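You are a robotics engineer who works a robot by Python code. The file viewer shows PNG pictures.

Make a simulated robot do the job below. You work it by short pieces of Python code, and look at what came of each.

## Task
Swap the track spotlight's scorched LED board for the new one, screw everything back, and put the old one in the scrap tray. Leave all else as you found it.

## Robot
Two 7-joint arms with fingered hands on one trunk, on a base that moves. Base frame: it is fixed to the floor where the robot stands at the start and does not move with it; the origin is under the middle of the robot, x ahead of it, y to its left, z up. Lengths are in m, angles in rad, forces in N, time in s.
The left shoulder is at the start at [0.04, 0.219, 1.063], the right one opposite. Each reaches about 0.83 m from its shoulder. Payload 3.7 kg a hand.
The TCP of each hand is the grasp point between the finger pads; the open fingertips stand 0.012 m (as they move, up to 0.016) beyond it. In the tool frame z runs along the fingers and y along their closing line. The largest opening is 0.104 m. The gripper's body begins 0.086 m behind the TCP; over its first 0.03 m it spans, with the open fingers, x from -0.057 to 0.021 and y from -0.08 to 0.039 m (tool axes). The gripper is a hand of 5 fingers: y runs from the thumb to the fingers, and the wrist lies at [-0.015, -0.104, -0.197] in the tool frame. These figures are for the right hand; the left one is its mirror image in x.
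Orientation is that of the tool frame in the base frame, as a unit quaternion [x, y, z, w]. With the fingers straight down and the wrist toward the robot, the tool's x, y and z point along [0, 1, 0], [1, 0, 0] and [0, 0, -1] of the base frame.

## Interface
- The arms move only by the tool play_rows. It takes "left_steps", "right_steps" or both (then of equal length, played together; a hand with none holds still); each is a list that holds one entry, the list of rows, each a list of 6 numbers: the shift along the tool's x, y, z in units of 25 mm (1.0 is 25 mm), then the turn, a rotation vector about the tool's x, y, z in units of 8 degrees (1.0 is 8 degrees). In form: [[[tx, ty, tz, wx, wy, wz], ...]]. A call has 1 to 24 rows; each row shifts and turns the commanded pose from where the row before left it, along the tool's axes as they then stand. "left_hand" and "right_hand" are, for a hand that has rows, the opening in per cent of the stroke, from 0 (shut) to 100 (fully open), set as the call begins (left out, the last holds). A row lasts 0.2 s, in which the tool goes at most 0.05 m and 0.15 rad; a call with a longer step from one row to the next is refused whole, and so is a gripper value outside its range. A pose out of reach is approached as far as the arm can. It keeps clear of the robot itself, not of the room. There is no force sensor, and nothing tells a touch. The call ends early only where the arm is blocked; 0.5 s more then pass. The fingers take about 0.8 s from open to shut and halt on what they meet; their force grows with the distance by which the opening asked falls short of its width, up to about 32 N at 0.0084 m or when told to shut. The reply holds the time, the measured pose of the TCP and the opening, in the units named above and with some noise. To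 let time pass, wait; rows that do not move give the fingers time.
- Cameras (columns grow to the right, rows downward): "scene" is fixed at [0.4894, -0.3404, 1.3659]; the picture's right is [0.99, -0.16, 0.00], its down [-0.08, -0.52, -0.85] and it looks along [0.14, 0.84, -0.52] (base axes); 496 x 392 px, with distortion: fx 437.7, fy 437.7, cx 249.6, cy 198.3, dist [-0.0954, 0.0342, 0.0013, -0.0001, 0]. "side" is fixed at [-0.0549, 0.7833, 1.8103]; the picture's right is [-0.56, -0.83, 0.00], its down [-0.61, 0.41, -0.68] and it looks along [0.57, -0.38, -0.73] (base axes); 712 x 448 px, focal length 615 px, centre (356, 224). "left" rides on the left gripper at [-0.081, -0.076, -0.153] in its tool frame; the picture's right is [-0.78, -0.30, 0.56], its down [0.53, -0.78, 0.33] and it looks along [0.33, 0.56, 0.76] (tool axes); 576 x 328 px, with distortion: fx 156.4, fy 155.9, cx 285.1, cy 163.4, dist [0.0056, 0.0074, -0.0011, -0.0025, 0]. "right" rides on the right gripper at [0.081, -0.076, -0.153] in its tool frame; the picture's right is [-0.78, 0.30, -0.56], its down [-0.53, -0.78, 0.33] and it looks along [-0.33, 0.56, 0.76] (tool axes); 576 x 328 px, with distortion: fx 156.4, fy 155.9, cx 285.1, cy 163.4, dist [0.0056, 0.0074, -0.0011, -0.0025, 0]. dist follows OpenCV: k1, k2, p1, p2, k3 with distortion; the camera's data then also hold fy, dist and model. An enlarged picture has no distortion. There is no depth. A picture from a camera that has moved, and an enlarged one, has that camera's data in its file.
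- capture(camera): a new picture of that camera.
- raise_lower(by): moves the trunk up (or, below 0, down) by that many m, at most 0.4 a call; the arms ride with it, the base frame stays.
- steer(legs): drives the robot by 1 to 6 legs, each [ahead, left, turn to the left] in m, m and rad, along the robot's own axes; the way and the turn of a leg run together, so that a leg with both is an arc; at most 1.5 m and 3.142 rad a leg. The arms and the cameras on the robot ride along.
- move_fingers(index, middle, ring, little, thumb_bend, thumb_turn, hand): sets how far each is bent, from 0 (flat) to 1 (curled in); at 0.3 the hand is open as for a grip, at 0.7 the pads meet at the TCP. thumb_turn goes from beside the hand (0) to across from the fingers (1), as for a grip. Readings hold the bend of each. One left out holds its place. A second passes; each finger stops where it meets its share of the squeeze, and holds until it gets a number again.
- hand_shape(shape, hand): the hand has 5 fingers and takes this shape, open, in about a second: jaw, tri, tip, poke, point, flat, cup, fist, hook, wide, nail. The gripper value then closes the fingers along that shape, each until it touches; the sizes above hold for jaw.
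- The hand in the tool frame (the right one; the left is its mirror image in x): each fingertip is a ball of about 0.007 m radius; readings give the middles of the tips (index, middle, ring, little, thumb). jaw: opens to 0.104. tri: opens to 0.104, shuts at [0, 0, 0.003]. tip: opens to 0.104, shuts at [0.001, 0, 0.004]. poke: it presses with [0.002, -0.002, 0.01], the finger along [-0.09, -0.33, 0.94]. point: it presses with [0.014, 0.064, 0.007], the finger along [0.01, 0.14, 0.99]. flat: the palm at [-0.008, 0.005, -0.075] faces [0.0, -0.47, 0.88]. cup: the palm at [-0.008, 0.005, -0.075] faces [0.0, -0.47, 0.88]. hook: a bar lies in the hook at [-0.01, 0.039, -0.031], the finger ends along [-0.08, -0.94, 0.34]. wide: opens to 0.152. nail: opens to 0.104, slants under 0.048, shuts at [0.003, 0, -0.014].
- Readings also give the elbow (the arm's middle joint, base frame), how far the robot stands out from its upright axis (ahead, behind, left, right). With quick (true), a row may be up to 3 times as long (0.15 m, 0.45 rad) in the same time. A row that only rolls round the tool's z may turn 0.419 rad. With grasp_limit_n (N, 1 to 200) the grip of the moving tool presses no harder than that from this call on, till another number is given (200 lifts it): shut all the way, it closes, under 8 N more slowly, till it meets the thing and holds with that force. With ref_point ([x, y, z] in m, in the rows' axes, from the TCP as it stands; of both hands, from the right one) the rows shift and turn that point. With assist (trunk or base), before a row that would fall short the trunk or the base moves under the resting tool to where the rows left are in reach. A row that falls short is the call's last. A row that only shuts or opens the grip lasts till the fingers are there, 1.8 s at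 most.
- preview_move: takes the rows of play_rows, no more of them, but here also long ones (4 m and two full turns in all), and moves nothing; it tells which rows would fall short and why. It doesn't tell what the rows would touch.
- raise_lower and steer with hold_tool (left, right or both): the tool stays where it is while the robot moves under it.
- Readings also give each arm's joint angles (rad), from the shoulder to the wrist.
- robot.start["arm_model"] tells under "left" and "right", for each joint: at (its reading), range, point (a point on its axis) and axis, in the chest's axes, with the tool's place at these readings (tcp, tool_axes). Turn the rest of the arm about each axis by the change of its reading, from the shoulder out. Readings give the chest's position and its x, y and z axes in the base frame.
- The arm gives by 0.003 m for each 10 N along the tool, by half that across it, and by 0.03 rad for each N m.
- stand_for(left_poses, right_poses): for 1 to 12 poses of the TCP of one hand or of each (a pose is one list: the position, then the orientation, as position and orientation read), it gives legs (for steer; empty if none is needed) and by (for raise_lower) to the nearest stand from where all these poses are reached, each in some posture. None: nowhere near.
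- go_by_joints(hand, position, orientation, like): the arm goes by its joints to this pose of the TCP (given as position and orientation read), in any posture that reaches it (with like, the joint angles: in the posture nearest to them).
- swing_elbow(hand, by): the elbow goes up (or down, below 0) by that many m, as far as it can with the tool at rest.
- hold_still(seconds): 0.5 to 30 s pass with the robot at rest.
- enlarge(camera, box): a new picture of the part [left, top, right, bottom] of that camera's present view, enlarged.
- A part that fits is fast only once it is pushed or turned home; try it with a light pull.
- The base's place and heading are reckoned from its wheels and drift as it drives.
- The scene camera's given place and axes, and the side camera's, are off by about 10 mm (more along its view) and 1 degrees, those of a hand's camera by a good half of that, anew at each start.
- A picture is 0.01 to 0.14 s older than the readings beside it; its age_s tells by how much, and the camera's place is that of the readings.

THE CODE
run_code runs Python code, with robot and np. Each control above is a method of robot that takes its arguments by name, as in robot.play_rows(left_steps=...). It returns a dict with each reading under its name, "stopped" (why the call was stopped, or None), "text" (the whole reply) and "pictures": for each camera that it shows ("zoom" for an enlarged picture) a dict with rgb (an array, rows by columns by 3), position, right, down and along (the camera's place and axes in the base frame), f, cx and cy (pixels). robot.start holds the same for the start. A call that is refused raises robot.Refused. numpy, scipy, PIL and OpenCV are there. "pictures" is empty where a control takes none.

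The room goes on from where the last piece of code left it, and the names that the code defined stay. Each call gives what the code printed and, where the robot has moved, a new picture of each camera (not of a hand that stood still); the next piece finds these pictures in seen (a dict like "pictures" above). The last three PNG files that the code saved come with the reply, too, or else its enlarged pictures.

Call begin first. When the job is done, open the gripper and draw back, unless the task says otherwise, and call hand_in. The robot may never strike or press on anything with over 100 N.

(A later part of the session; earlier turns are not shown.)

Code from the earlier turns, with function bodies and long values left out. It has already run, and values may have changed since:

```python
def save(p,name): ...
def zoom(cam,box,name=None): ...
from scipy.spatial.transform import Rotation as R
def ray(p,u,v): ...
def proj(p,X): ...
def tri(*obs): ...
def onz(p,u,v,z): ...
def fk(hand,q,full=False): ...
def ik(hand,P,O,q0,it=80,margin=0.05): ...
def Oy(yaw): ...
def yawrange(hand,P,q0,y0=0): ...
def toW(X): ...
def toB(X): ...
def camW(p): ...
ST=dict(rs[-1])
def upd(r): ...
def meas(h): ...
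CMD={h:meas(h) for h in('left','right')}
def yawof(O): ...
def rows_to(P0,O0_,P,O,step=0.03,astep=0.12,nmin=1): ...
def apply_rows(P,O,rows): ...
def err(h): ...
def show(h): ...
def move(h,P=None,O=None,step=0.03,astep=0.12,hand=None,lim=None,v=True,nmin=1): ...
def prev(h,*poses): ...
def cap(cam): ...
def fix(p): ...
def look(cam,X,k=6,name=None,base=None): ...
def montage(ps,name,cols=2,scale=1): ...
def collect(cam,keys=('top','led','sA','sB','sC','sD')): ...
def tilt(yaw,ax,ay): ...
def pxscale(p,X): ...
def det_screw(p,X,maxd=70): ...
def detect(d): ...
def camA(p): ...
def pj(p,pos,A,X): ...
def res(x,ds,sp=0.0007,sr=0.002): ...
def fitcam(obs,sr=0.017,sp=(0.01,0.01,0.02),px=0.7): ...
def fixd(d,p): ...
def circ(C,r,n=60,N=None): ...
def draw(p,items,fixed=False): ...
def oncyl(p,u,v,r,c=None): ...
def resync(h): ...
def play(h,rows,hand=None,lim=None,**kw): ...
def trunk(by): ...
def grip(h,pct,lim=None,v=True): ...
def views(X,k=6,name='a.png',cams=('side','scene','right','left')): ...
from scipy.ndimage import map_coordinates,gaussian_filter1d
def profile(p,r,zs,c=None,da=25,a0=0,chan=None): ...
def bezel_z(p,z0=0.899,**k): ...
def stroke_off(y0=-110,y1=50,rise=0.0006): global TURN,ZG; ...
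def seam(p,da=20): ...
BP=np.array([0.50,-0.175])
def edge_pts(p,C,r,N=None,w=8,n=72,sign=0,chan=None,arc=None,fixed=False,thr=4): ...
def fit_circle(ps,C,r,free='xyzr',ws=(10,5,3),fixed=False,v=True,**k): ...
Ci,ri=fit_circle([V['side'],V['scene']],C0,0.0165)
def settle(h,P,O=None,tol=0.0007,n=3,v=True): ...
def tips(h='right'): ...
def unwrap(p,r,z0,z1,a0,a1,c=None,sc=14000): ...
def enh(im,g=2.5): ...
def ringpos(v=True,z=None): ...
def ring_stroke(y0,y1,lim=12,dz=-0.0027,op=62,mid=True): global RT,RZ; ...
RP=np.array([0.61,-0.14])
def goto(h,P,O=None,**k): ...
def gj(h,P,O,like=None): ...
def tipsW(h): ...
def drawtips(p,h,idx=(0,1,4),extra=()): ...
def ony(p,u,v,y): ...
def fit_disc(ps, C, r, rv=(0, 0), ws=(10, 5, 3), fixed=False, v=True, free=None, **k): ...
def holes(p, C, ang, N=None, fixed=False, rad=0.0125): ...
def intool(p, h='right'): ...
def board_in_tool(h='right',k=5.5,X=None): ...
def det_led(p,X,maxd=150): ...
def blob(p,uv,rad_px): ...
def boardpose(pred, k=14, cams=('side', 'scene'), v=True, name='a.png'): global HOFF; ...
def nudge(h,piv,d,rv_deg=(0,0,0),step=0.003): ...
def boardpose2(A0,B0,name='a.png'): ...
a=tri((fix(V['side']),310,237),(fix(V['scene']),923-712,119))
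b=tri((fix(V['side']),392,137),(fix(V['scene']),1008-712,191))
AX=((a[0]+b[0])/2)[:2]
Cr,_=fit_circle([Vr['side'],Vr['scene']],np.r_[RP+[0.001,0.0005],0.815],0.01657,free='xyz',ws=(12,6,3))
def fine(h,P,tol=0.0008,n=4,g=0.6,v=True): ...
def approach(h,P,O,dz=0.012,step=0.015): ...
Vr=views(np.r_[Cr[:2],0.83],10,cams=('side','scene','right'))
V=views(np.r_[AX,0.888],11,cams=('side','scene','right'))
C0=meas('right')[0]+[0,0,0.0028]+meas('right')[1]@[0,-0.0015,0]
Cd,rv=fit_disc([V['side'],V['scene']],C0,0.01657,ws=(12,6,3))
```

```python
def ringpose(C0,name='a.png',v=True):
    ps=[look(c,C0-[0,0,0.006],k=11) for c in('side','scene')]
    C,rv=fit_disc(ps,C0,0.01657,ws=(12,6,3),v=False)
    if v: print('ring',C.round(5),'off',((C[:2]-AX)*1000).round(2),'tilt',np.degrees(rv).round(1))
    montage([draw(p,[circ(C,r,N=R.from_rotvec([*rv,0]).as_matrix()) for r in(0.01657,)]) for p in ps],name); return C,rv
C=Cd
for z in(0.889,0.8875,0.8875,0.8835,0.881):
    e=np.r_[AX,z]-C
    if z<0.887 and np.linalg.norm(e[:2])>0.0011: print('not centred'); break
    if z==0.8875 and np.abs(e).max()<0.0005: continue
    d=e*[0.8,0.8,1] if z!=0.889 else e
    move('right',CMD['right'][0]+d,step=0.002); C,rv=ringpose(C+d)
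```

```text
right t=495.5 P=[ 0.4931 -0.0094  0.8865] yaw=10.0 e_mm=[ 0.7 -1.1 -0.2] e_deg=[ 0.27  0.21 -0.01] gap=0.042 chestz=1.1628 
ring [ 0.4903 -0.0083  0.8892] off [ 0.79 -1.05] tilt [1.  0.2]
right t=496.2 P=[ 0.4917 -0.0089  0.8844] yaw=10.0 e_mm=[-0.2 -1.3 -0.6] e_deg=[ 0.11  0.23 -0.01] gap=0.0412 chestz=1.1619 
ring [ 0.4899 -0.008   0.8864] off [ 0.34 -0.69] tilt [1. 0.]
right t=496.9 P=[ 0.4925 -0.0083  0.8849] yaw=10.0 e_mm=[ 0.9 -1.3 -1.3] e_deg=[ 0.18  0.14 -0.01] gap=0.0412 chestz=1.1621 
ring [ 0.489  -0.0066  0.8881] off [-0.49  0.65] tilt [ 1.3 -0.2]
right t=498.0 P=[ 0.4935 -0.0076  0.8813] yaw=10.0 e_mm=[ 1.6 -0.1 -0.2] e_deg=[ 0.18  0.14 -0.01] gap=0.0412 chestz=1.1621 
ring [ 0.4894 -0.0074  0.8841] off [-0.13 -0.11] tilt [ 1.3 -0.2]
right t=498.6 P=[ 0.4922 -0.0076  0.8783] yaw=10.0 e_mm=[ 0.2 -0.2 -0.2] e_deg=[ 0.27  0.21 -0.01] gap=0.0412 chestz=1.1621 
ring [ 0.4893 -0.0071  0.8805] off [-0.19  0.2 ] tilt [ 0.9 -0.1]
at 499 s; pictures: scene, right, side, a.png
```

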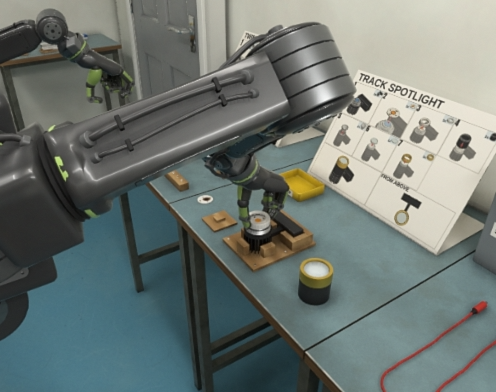

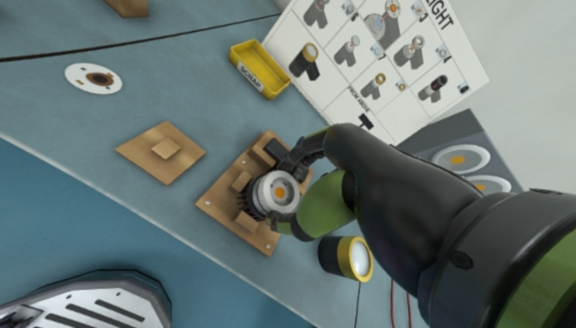

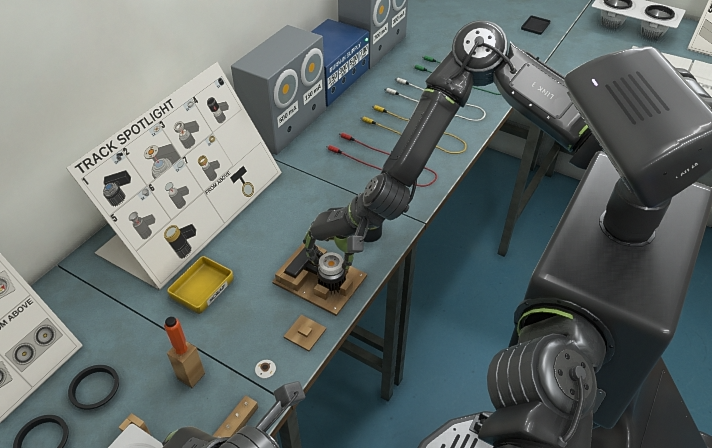

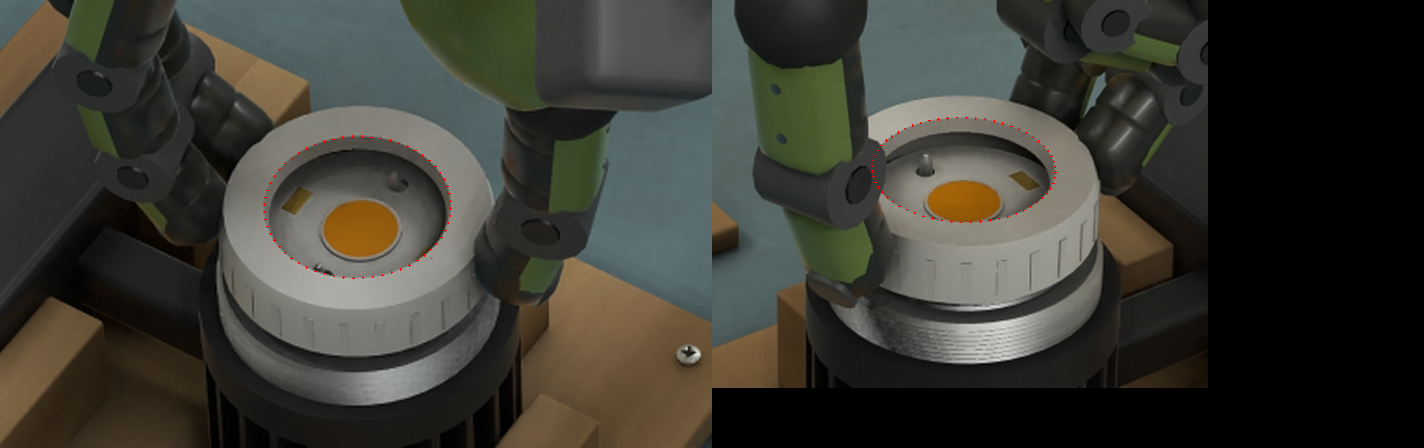

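```python
move('right',CMD['right'][0]+[0,0,-0.0018],step=0.001); C,rv=ringpose(C-[0,0,0.0013])
grip('right',62); C,rv=ringpose(C)
```

```text
right t=499.4 P=[ 0.4922 -0.0078  0.8765] yaw=10.0 e_mm=[ 0.1 -0.3 -0.2] e_deg=[ 0.18  0.14 -0.01] gap=0.0411 chestz=1.1621 
ring [ 0.4895 -0.0069  0.8792] off [-0.04  0.45] tilt [0.2 0.1]
right t=500.7 P=[ 0.4918 -0.0077  0.8762] yaw=10.0 e_mm=[-0.3 -0.3 -0.5] e_deg=[ 0.27  0.21 -0.01] gap=0.0655 chestz=1.1621 
   tips [[0.0092, 0.0399, 0.0037], [-0.0078, 0.0394, 0.004], [-0.0004, -0.0402, 0.0028]] [0.45, 0.45, 0.96, 0.98, 0.45, 1.0]
ring [ 0.4895 -0.0069  0.8792] off [-0.06  0.45] tilt [ 0.2 -0. ]
at 501 s; pictures: scene, right, side, a.png
```

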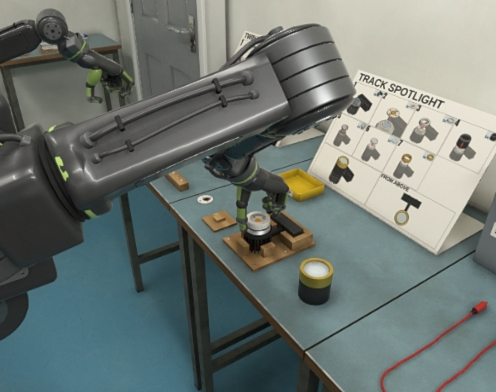

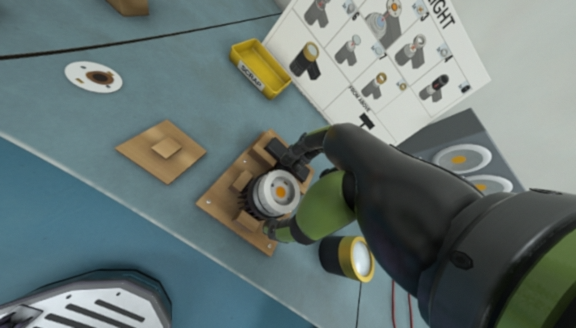

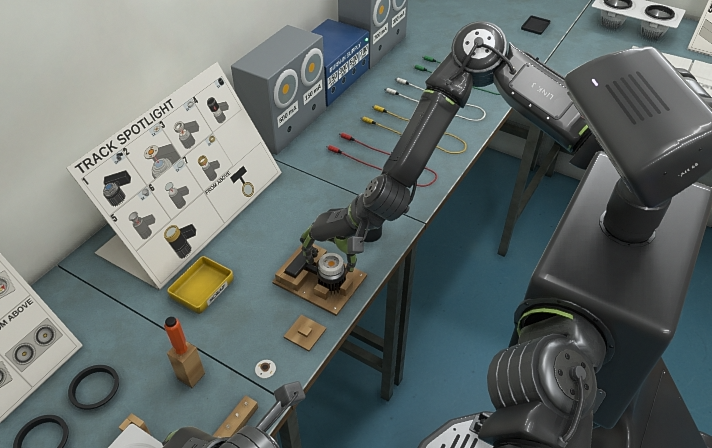

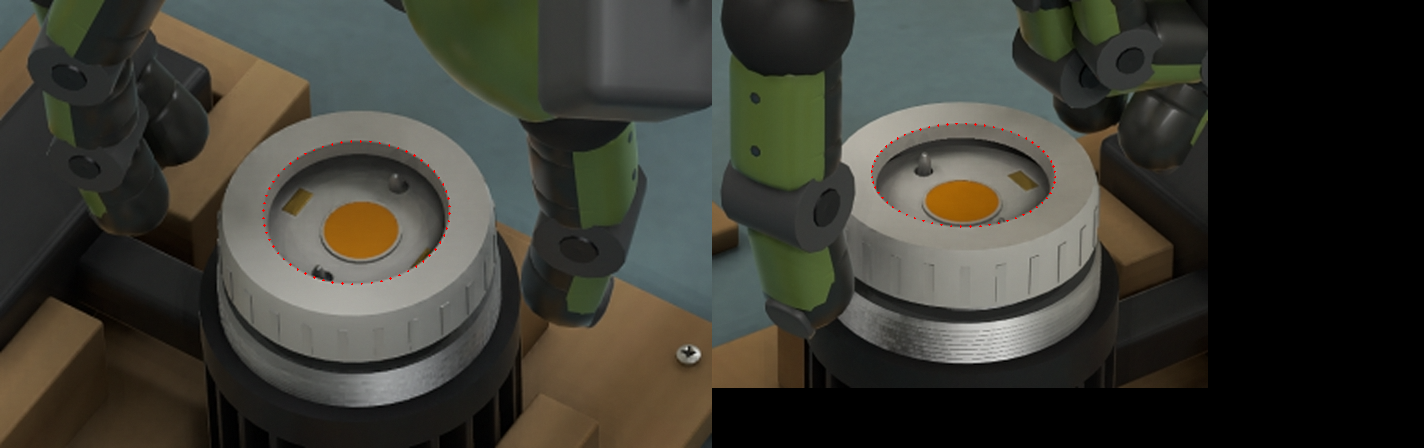

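```python
RZ=C[2]; RT=0
def place(h,P,O,astep=0.15,step=0.01):
    # move, keeping the present command offset, then trim
    off=np.clip(CMD[h][0]-meas(h)[0],-0.004,0.004)
    move(h,np.array(P)+off*0.7,O,astep=astep,step=step,v=False); fine(h,P,v=False,n=3)
def on_stroke(z,y0=50,y1=-110,lim=10,op=62,press=0.0007,parts=2):
    place('right',np.r_[AX,z],y0)
    grip('right',0,lim=lim,v=False); P=CMD['right'][0].copy(); e0=err('right')[1][2]
    for i in range(1,parts+1):
        y=y0+(y1-y0)*i/parts
        move('right',P-[0,0,press+(y0-y)/360*0.001],y,astep=0.125,v=False)
        print('  y',round(y),'P',meas('right')[0],'eyaw',round(err('right')[1][2]-e0,2),'gap',ST['right_finger_gap'],'thumb x',tips()[2][0])
    grip('right',op,v=False)
def check_ring():
    global RZ,AX
    move('right',CMD['right'][0]*[1,1,0]+[0,0,0.915],-100,step=0.012,v=False)
    C,rv=ringpose(np.r_[AX,RZ]); RZ=C[2]; AX=C[:2].copy()
    move('right',None,50,astep=0.15,v=False)
for i in range(2):
    on_stroke(RZ-0.004); RT+=160; check_ring()
```

```text
y -30 P [ 0.49   -0.0063  0.8745] eyaw 0.12 gap 0.0427 thumb x -0.0004
  y -110 P [ 0.4893 -0.0064  0.8742] eyaw -0.01 gap 0.0416 thumb x -0.0008
ring [ 0.4895 -0.0063  0.8788] off [-0.03  1.  ] tilt [ 0.2 -0.3]
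  y -30 P [ 0.4913 -0.0058  0.8737] eyaw -0.26 gap 0.0404 thumb x 0.001
  y -110 P [ 0.4907 -0.0073  0.8737] eyaw -0.01 gap 0.0422 thumb x 0.0011
ring [ 0.4895 -0.0073  0.8783] off [-0.03 -0.95] tilt [ 0.3 -0.3]
at 536 s; pictures: scene, right, side, a.png
```

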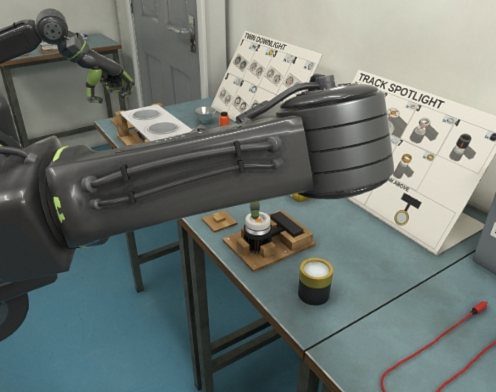

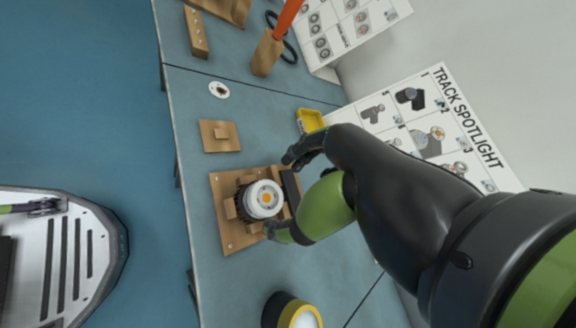

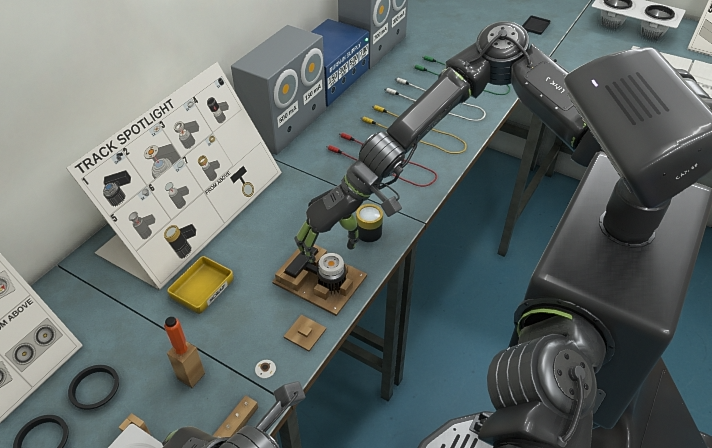

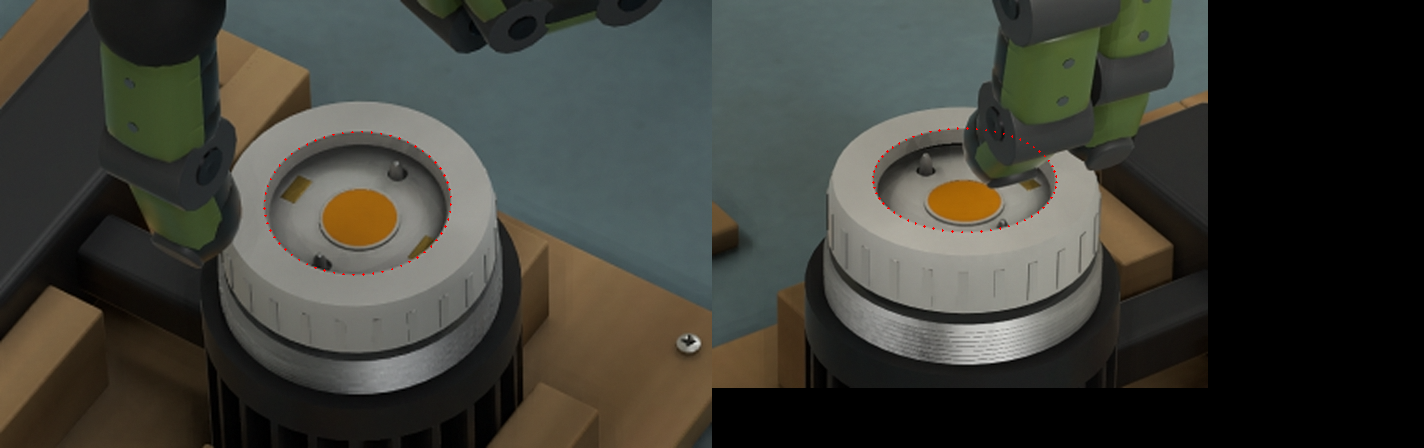

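```python
for i in range(4):
    on_stroke(RZ-0.004 if i==0 else RZ-0.0038,press=0.0); RT+=160; RZ-=0.00044
    if i in(1,3): check_ring()
print(RT,RZ)
```

```text
y -30 P [ 0.4897 -0.0067  0.8743] eyaw 0.13 gap 0.041 thumb x 0.0015
  y -110 P [ 0.4902 -0.0082  0.8756] eyaw -0.13 gap 0.041 thumb x -0.0006
  y -30 P [ 0.4901 -0.0072  0.8745] eyaw 0.11 gap 0.041 thumb x 0.0013
  y -110 P [ 0.49   -0.0083  0.8743] eyaw 0.1 gap 0.0413 thumb x -0.0004
ring [ 0.4895 -0.0073  0.8774] off [-0.   -0.06] tilt [ 0.2 -0.3]
  y -30 P [ 0.4912 -0.0065  0.8736] eyaw -0.14 gap 0.0408 thumb x 0.0013
  y -110 P [ 0.4894 -0.0077  0.8733] eyaw -0.24 gap 0.0426 thumb x -0.0003
  y -30 P [ 0.4903 -0.0068  0.8729] eyaw -0.51 gap 0.0424 thumb x 0.0011
  y -110 P [ 0.4913 -0.0054  0.8726] eyaw -0.36 gap 0.0421 thumb x -0.0001
ring [ 0.4898 -0.0061  0.8765] off [0.32 1.2 ] tilt [ 0.2 -0.2]
960 0.8765229280171725
at 596 s; pictures: scene, side, a.png
```

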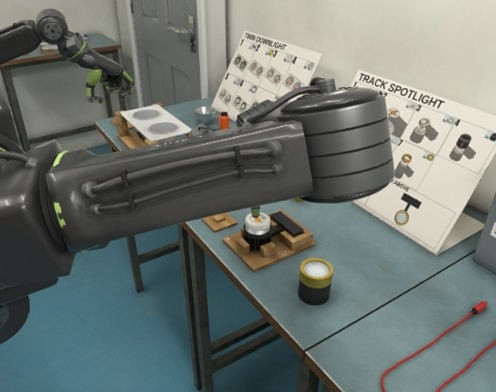

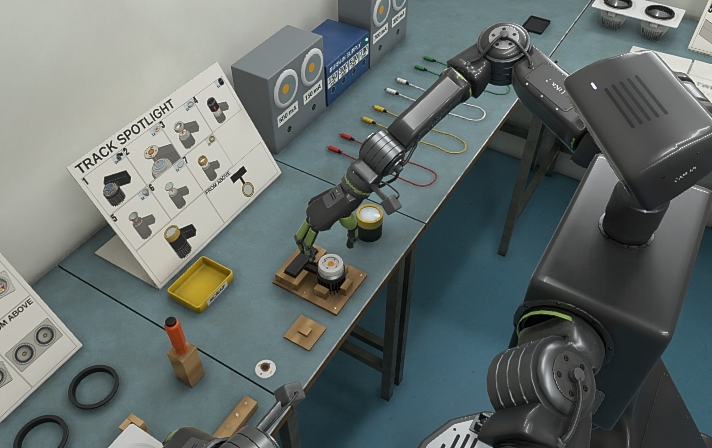

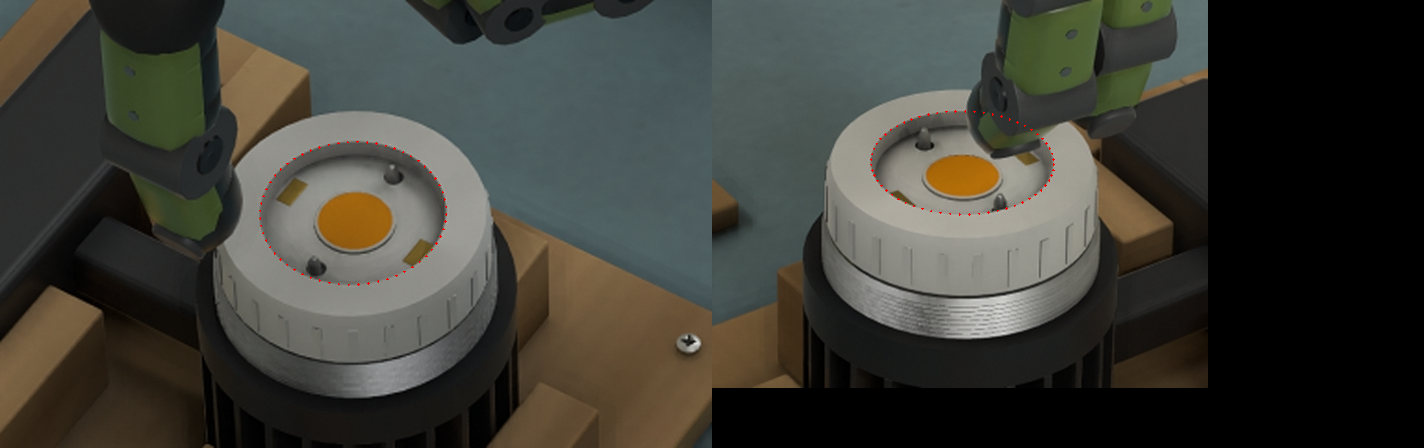

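```python
def ribphase(p,C,half=50):
    q=fix(p); v=q['position'][:2]-C[:2]; a=np.degrees(np.arctan2(v[1],v[0]))
    im=unwrap(p,0.0243,C[2]-0.0105,C[2]-0.0055,a-half,a+half,C[:2]).astype(float).mean(2).mean(0)
    an=a-half+np.arange(len(im))*np.degrees(1/14000/0.0243)
    hp=gaussian_filter1d(im,1.5)-gaussian_filter1d(im,10); f=np.clip(-hp/gaussian_filter1d(im,10),0,0.06)*np.hanning(len(im))**0.5
    z=(f*np.exp(1j*np.radians(an*24))).sum(); return round(np.degrees(np.angle(z))/24%15,1),round(abs(z)/f.sum(),2)
def hand_rib():
    p=look('right',np.r_[AX,RZ-0.005],k=5); C,_=fit_circle([p],np.r_[AX,RZ],0.01657,free='xy',v=False,ws=(12,5,3)); return ribphase(p,C),p
place('right',np.r_[AX,RZ-0.0038],50)
grip('right',0,lim=20); upd(robot.hold_still(seconds=0.5)); P=CMD['right'][0].copy(); LOG=[]
def tighten_step(y,P,rib=True):
    move('right',P,y,astep=0.08,v=False); e=err('right'); t=tips()
    ph=hand_rib()[0] if rib else None
    print('y',y,'meas',round(yawof(meas('right')[1]),1),'eyaw',e[1][2].round(2),'e',e[0].round(1),'gap',ST['right_finger_gap'],'x',t[0][0],t[1][0],t[2][0],'rib',ph,'y%15',y%15)
    return e[1][2],t[2][0]
for y in(50,20,-10,-40,-50,-56,-62,-68):
    ey,tx=tighten_step(y,P)
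    if tx<-0.003: break
```

```text
right t=599.2 P=[ 0.4905 -0.0061  0.8729] yaw=49.4 e_mm=[0.8 0.1 1.7] e_deg=[ 0.32  0.07 -0.61] gap=0.0388 chestz=1.1587 
   tips [[0.0093, 0.0267, 0.0042], [-0.0089, 0.0268, 0.0042], [-0.0002, -0.0288, 0.0034]] [0.55, 0.54, 0.99, 1.0, 0.55, 1.0]
y 50 meas 49.4 eyaw -0.61 e [0.6 0.1 1.7] gap 0.0382 x 0.0093 -0.0089 -0.0002 rib (np.float64(2.7), np.float64(0.5)) y%15 5
y 20 meas 19.2 eyaw -0.78 e [ 1.2 -0.4  0.8] gap 0.0379 x 0.0093 -0.0105 -0.0002 rib (np.float64(2.9), np.float64(0.43)) y%15 5
y -10 meas -10.6 eyaw -0.6 e [ 1.4 -0.4  0.7] gap 0.0381 x 0.0093 -0.0105 -0.0001 rib (np.float64(2.4), np.float64(0.42)) y%15 5
y -40 meas -40.8 eyaw -0.83 e [ 1.7 -0.2  0.4] gap 0.0384 x 0.01 -0.0082 -0.0009 rib (np.float64(3.9), np.float64(0.53)) y%15 5
y -50 meas -50.9 eyaw -0.87 e [ 1.3 -0.4  0.6] gap 0.0386 x 0.01 -0.0082 0.0 rib (np.float64(8.0), np.float64(0.46)) y%15 10
y -56 meas -56.4 eyaw -0.42 e [ 1.2 -0.4  0.4] gap 0.0384 x 0.01 -0.0082 0.0 rib (np.float64(2.9), np.float64(0.47)) y%15 4
y -62 meas -62.5 eyaw -0.52 e [0.9 0.1 1.2] gap 0.0388 x 0.01 -0.0082 0.0 rib (np.float64(12.6), np.float64(0.42)) y%15 13
y -68 meas -68.6 eyaw -0.57 e [1.1 0.1 1.2] gap 0.0388 x 0.01 -0.0082 -0.0005 rib (np.float64(7.6), np.float64(0.43)) y%15 7
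at 608 s; pictures: scene, right, side, 1058_zoom.png, 1061_zoom.png, 1064_zoom.png
```

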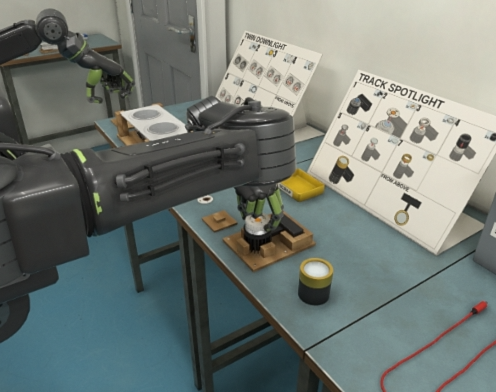

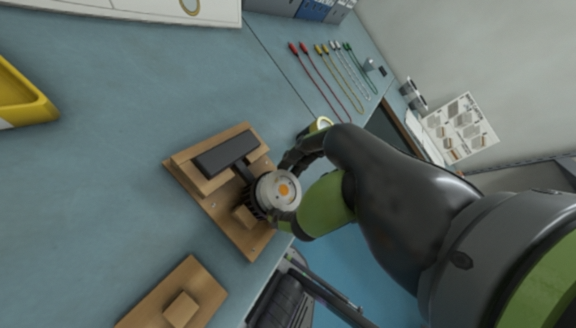

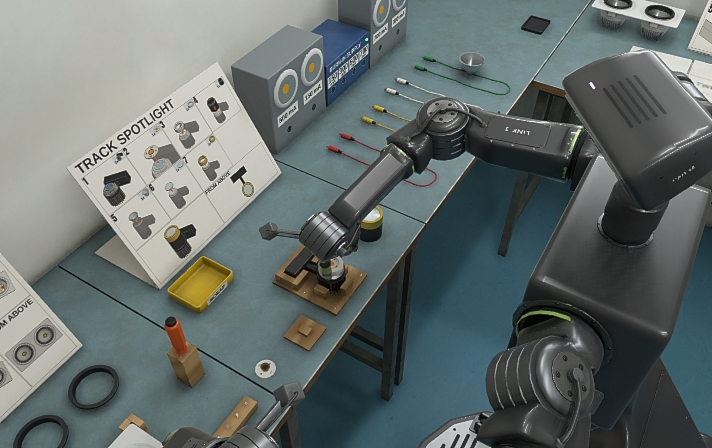

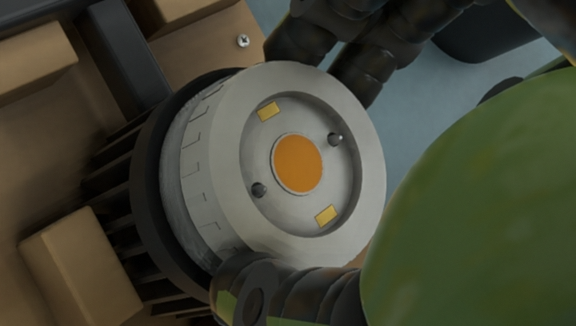

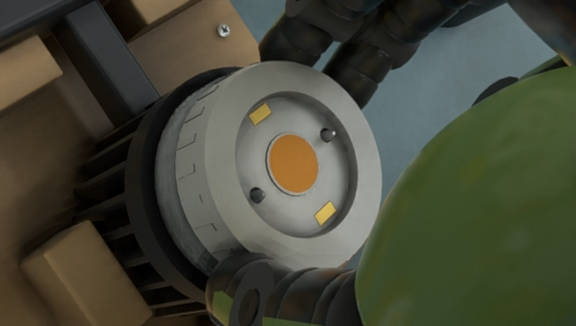

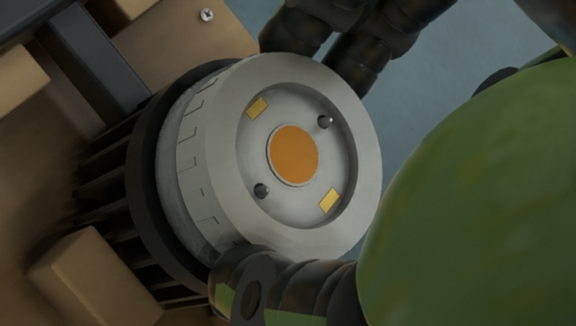

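```python
for y in(-73,-78,-83,-88,-93):
    ey,tx=tighten_step(y,P)
    if tx<-0.003 or ey>0.1: break
V=views(np.r_[AX,0.868],9,cams=('side','scene','right'))
```

```text
y -73 meas -73.3 eyaw -0.25 e [1.4 0.3 1.2] gap 0.0384 x 0.01 -0.0082 -0.0008 rib (np.float64(3.9), np.float64(0.49)) y%15 2
y -78 meas -78.5 eyaw -0.51 e [1.3 0.  1.2] gap 0.0384 x 0.01 -0.0083 0.0 rib (np.float64(13.5), np.float64(0.42)) y%15 12
y -83 meas -83.0 eyaw -0.04 e [1.5 0.2 1.2] gap 0.0381 x 0.01 -0.0081 -0.0011 rib (np.float64(10.4), np.float64(0.49)) y%15 7
y -88 meas -87.9 eyaw 0.09 e [ 0.6 -0.1  1.3] gap 0.0384 x 0.01 -0.0072 -0.0015 rib (np.float64(10.2), np.float64(0.54)) y%15 2
y -93 meas -92.8 eyaw 0.17 e [-0.1 -0.6  0.5] gap 0.0382 x 0.0083 -0.008 -0.0015 rib (np.float64(10.3), np.float64(0.64)) y%15 12
at 612 s; pictures: scene, right, side, a.png
```

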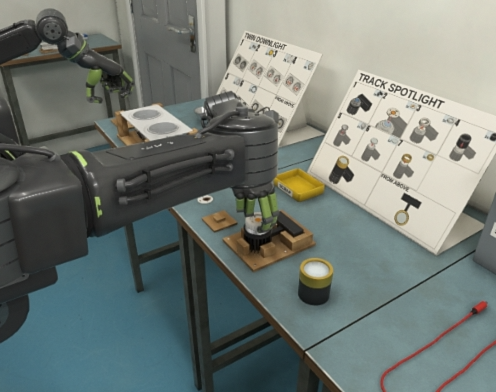

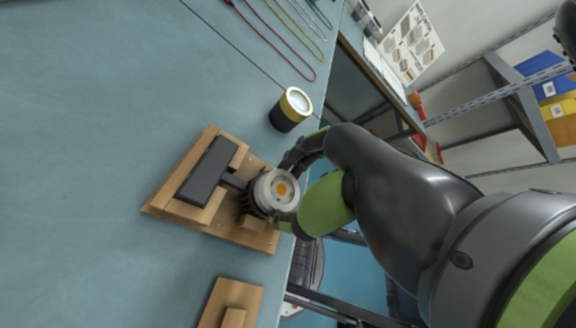

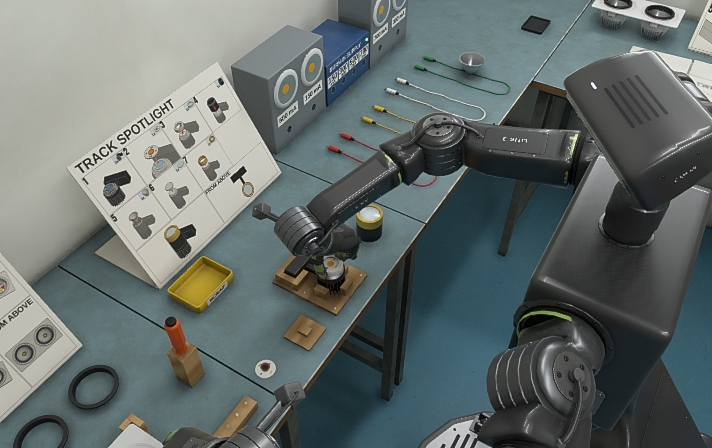

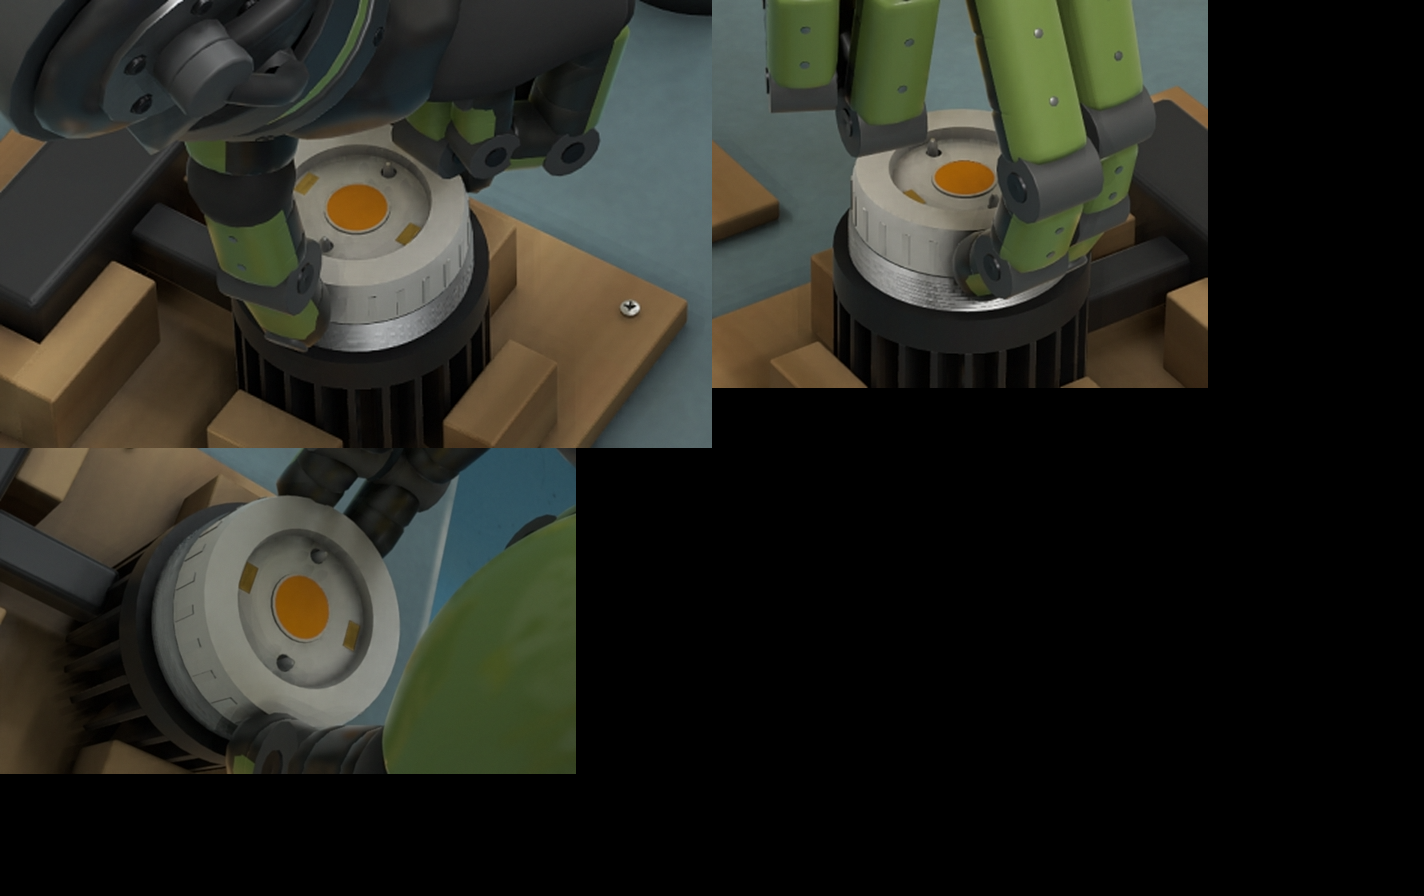

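```python
for y in(-98,-103):
    ey,tx=tighten_step(y,P)
move('right',P,-95,astep=0.08)
grip('right',62,v=False)
move('right',CMD['right'][0]*[1,1,0]+[0,0,0.93],-90,step=0.012,v=False)
V=views(np.r_[AX,0.868],12,cams=('side','scene','right'))
C,_=fit_circle([V['side'],V['scene']],np.r_[AX,0.8762],0.01657,free='xyz',ws=(8,4,3)); print('original top',Ci[2]); print(ribphase(V['side'],C),ribphase(V['scene'],C))
AX=C[:2].copy()
```

```text
y -98 meas -97.8 eyaw 0.15 e [-0.3 -0.1  0.6] gap 0.0382 x 0.0083 -0.009 0.0037 rib (np.float64(10.9), np.float64(0.38)) y%15 7
y -103 meas -102.8 eyaw 0.19 e [ 2.7 -0.7  1.4] gap 0.0376 x 0.0083 -0.009 0.0007 rib (np.float64(9.9), np.float64(0.44)) y%15 2
right t=615.2 P=[ 0.4892 -0.0062  0.8716] yaw=-95.2 e_mm=[-0.6  0.1  0.4] e_deg=[ 0.03  0.11 -0.17] gap=0.0374 chestz=1.1576 
circle [ 0.49   -0.0061  0.8762] 0.01657 n [72, 72] med mm 0.051
original top 0.8761553077831861
(np.float64(10.3), np.float64(0.77)) (np.float64(10.4), np.float64(0.77))
at 618 s; pictures: scene, right, side, a.png
```

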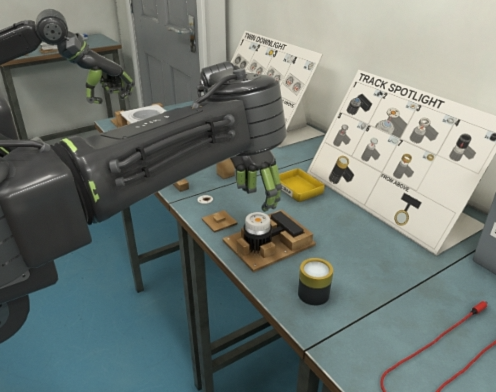

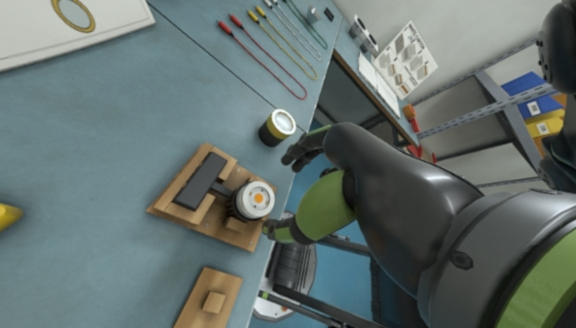

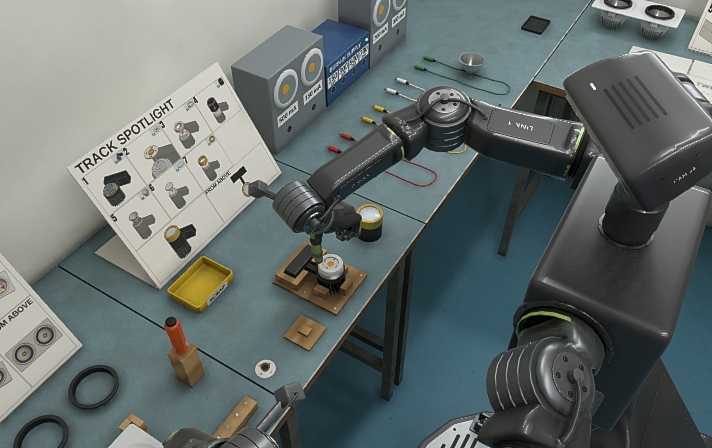

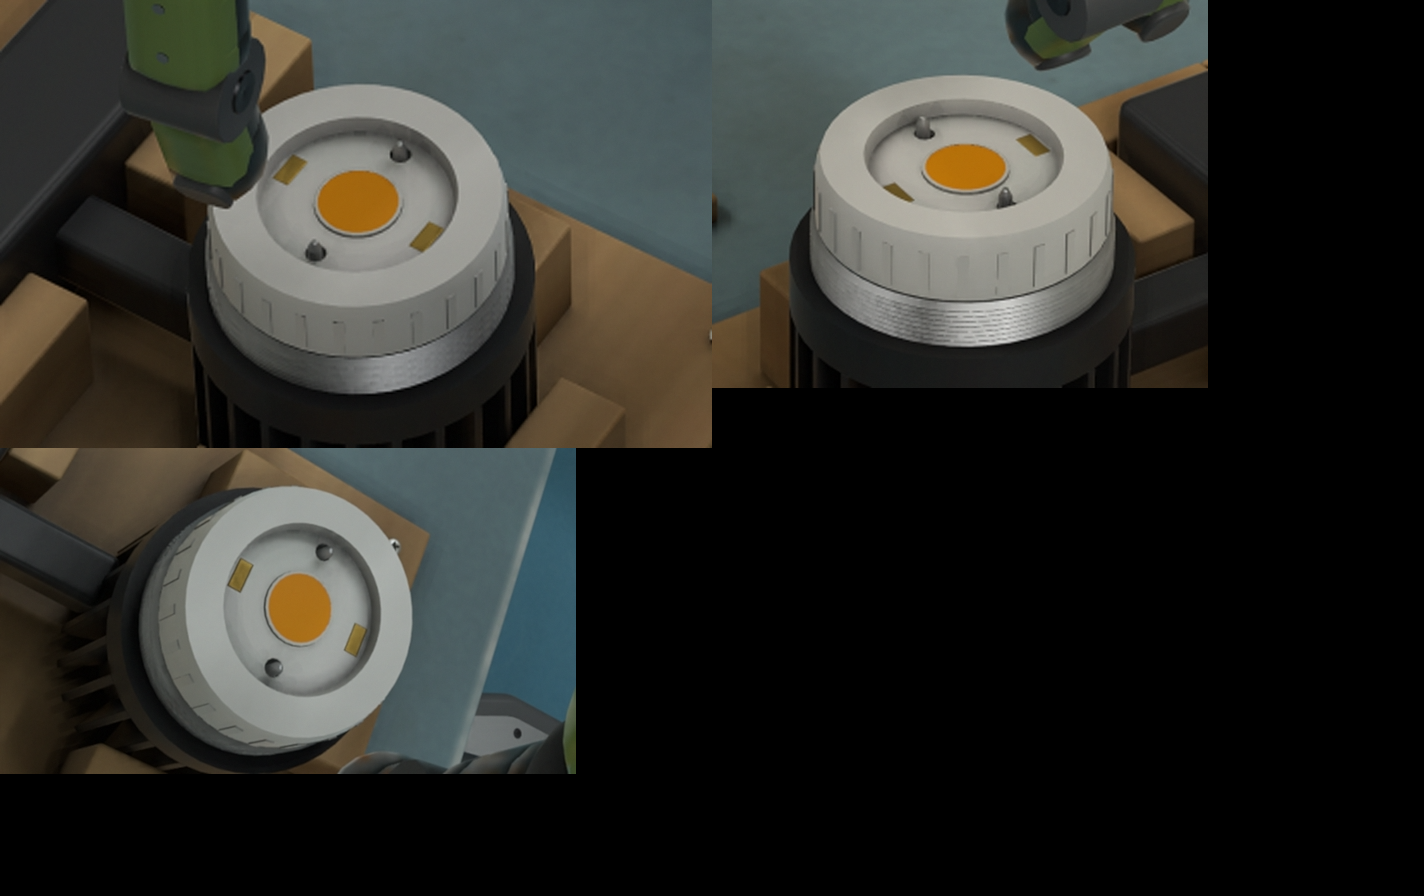

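```python
print(C[2],Ci[2])
gold=lambda im:im[...,0]-im[...,2]
Vb=views(np.r_[BP,0.85],7,name='b.png',cams=('side','scene','right'))
Cz,rz=fit_circle([Vb['scene'],Vb['right']],np.r_[BP+[0.001,-0.002],0.866],0.0228,ws=(12,6,3))
Cz2,rz2=fit_circle([Vb['scene'],Vb['right']],Cz,0.0287,ws=(6,3))
montage([draw(Vb[c],[circ(Cz,rz),circ(Cz2,rz2)]) for c in Vb],'b.png')
```

```text
0.8761749309214903 0.8761553077831861
circle [ 0.5022 -0.1781  0.8619] 0.02436 n [46, 68] med mm 0.414
circle [ 0.5023 -0.1777  0.8625] 0.02769 n [14, 51] med mm 0.572
at 618 s; pictures: b.png
```

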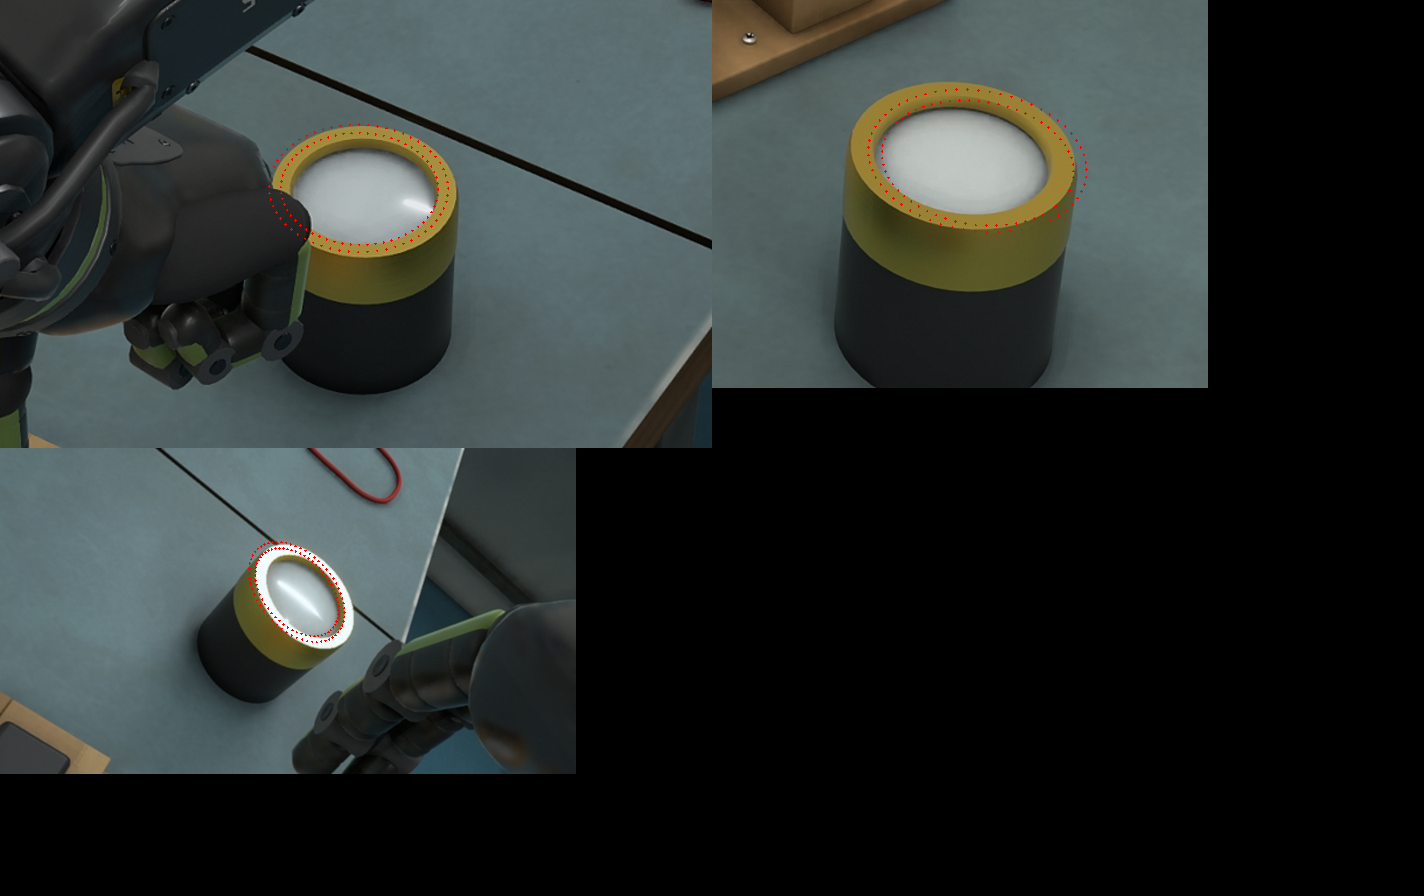

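```python
C0=tri((fix(Vb['side']),365,191),(fix(Vb['scene']),963-712,155)); print(C0)
Cz,rz=fit_circle([Vb['side'],Vb['scene']],C0[0],0.0285,ws=(5,3,2))
BZ_R=rz
montage([draw(Vb[c],[circ(Cz,rz)]) for c in Vb],'b.png')
move('right',[0.50,-0.09,0.95],-45,hand=82)
move('right',np.r_[Cz[:2],0.90],-45)
approach('right',np.r_[Cz[:2],0.8388],-45,dz=0.04,step=0.01)
grip('right',0,lim=15); upd(robot.hold_still(seconds=0.6)); show('right'); print(tips())
move('right',CMD['right'][0]+[0,0,0.02],step=0.005)
Vb=views(np.r_[Cz[:2],0.86],7,cams=('side','scene','right'))
```

```text
(array([ 0.4989, -0.1761,  0.8639]), [4.062134826088502e-05, 4.0621348260611575e-05])
circle [ 0.4991 -0.1757  0.8644] 0.0285 n [62, 72] med mm 0.099
right t=620.3 P=[ 0.4975 -0.0897  0.9515] yaw=-45.8 e_mm=[-2.5  0.3  1.5] e_deg=[-0.15  0.21 -0.76] gap=0.0847 chestz=1.157 
right t=621.6 P=[ 0.4966 -0.178   0.9019] yaw=-45.8 e_mm=[-2.5 -2.3  1.9] e_deg=[-0.02  0.11 -0.76] gap=0.0847 chestz=1.1563 
fine right [ 0.4993 -0.1757  0.8393] [ 0.2 -0.   0.5]
right t=627.3 P=[ 0.4994 -0.1757  0.8392] yaw=-45.9 e_mm=[-2.6 -1.2  2. ] e_deg=[-0.13  0.09 -0.92] gap=0.0493 chestz=1.1588 
   tips [[0.0086, 0.0309, 0.0034], [-0.0081, 0.0321, 0.0039], [0.0, -0.0344, 0.0035]] [0.52, 0.51, 0.99, 1.0, 0.5, 1.0]
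right t=627.9 P=[ 0.4993 -0.1757  0.8392] yaw=-45.8 e_mm=[-2.7 -1.1  2. ] e_deg=[-0.13  0.09 -0.76] gap=0.0492 chestz=1.1588 
[[0.0086, 0.0309, 0.0034], [-0.0081, 0.0321, 0.0039], [0.0, -0.0344, 0.0035]]
right t=628.9 P=[ 0.5011 -0.1736  0.8589] yaw=-45.8 e_mm=[-0.9  1.   1.7] e_deg=[-0.15  0.21 -0.76] gap=0.0492 chestz=1.1588
at 629 s; pictures: scene, right, side, b.png, a.png
```

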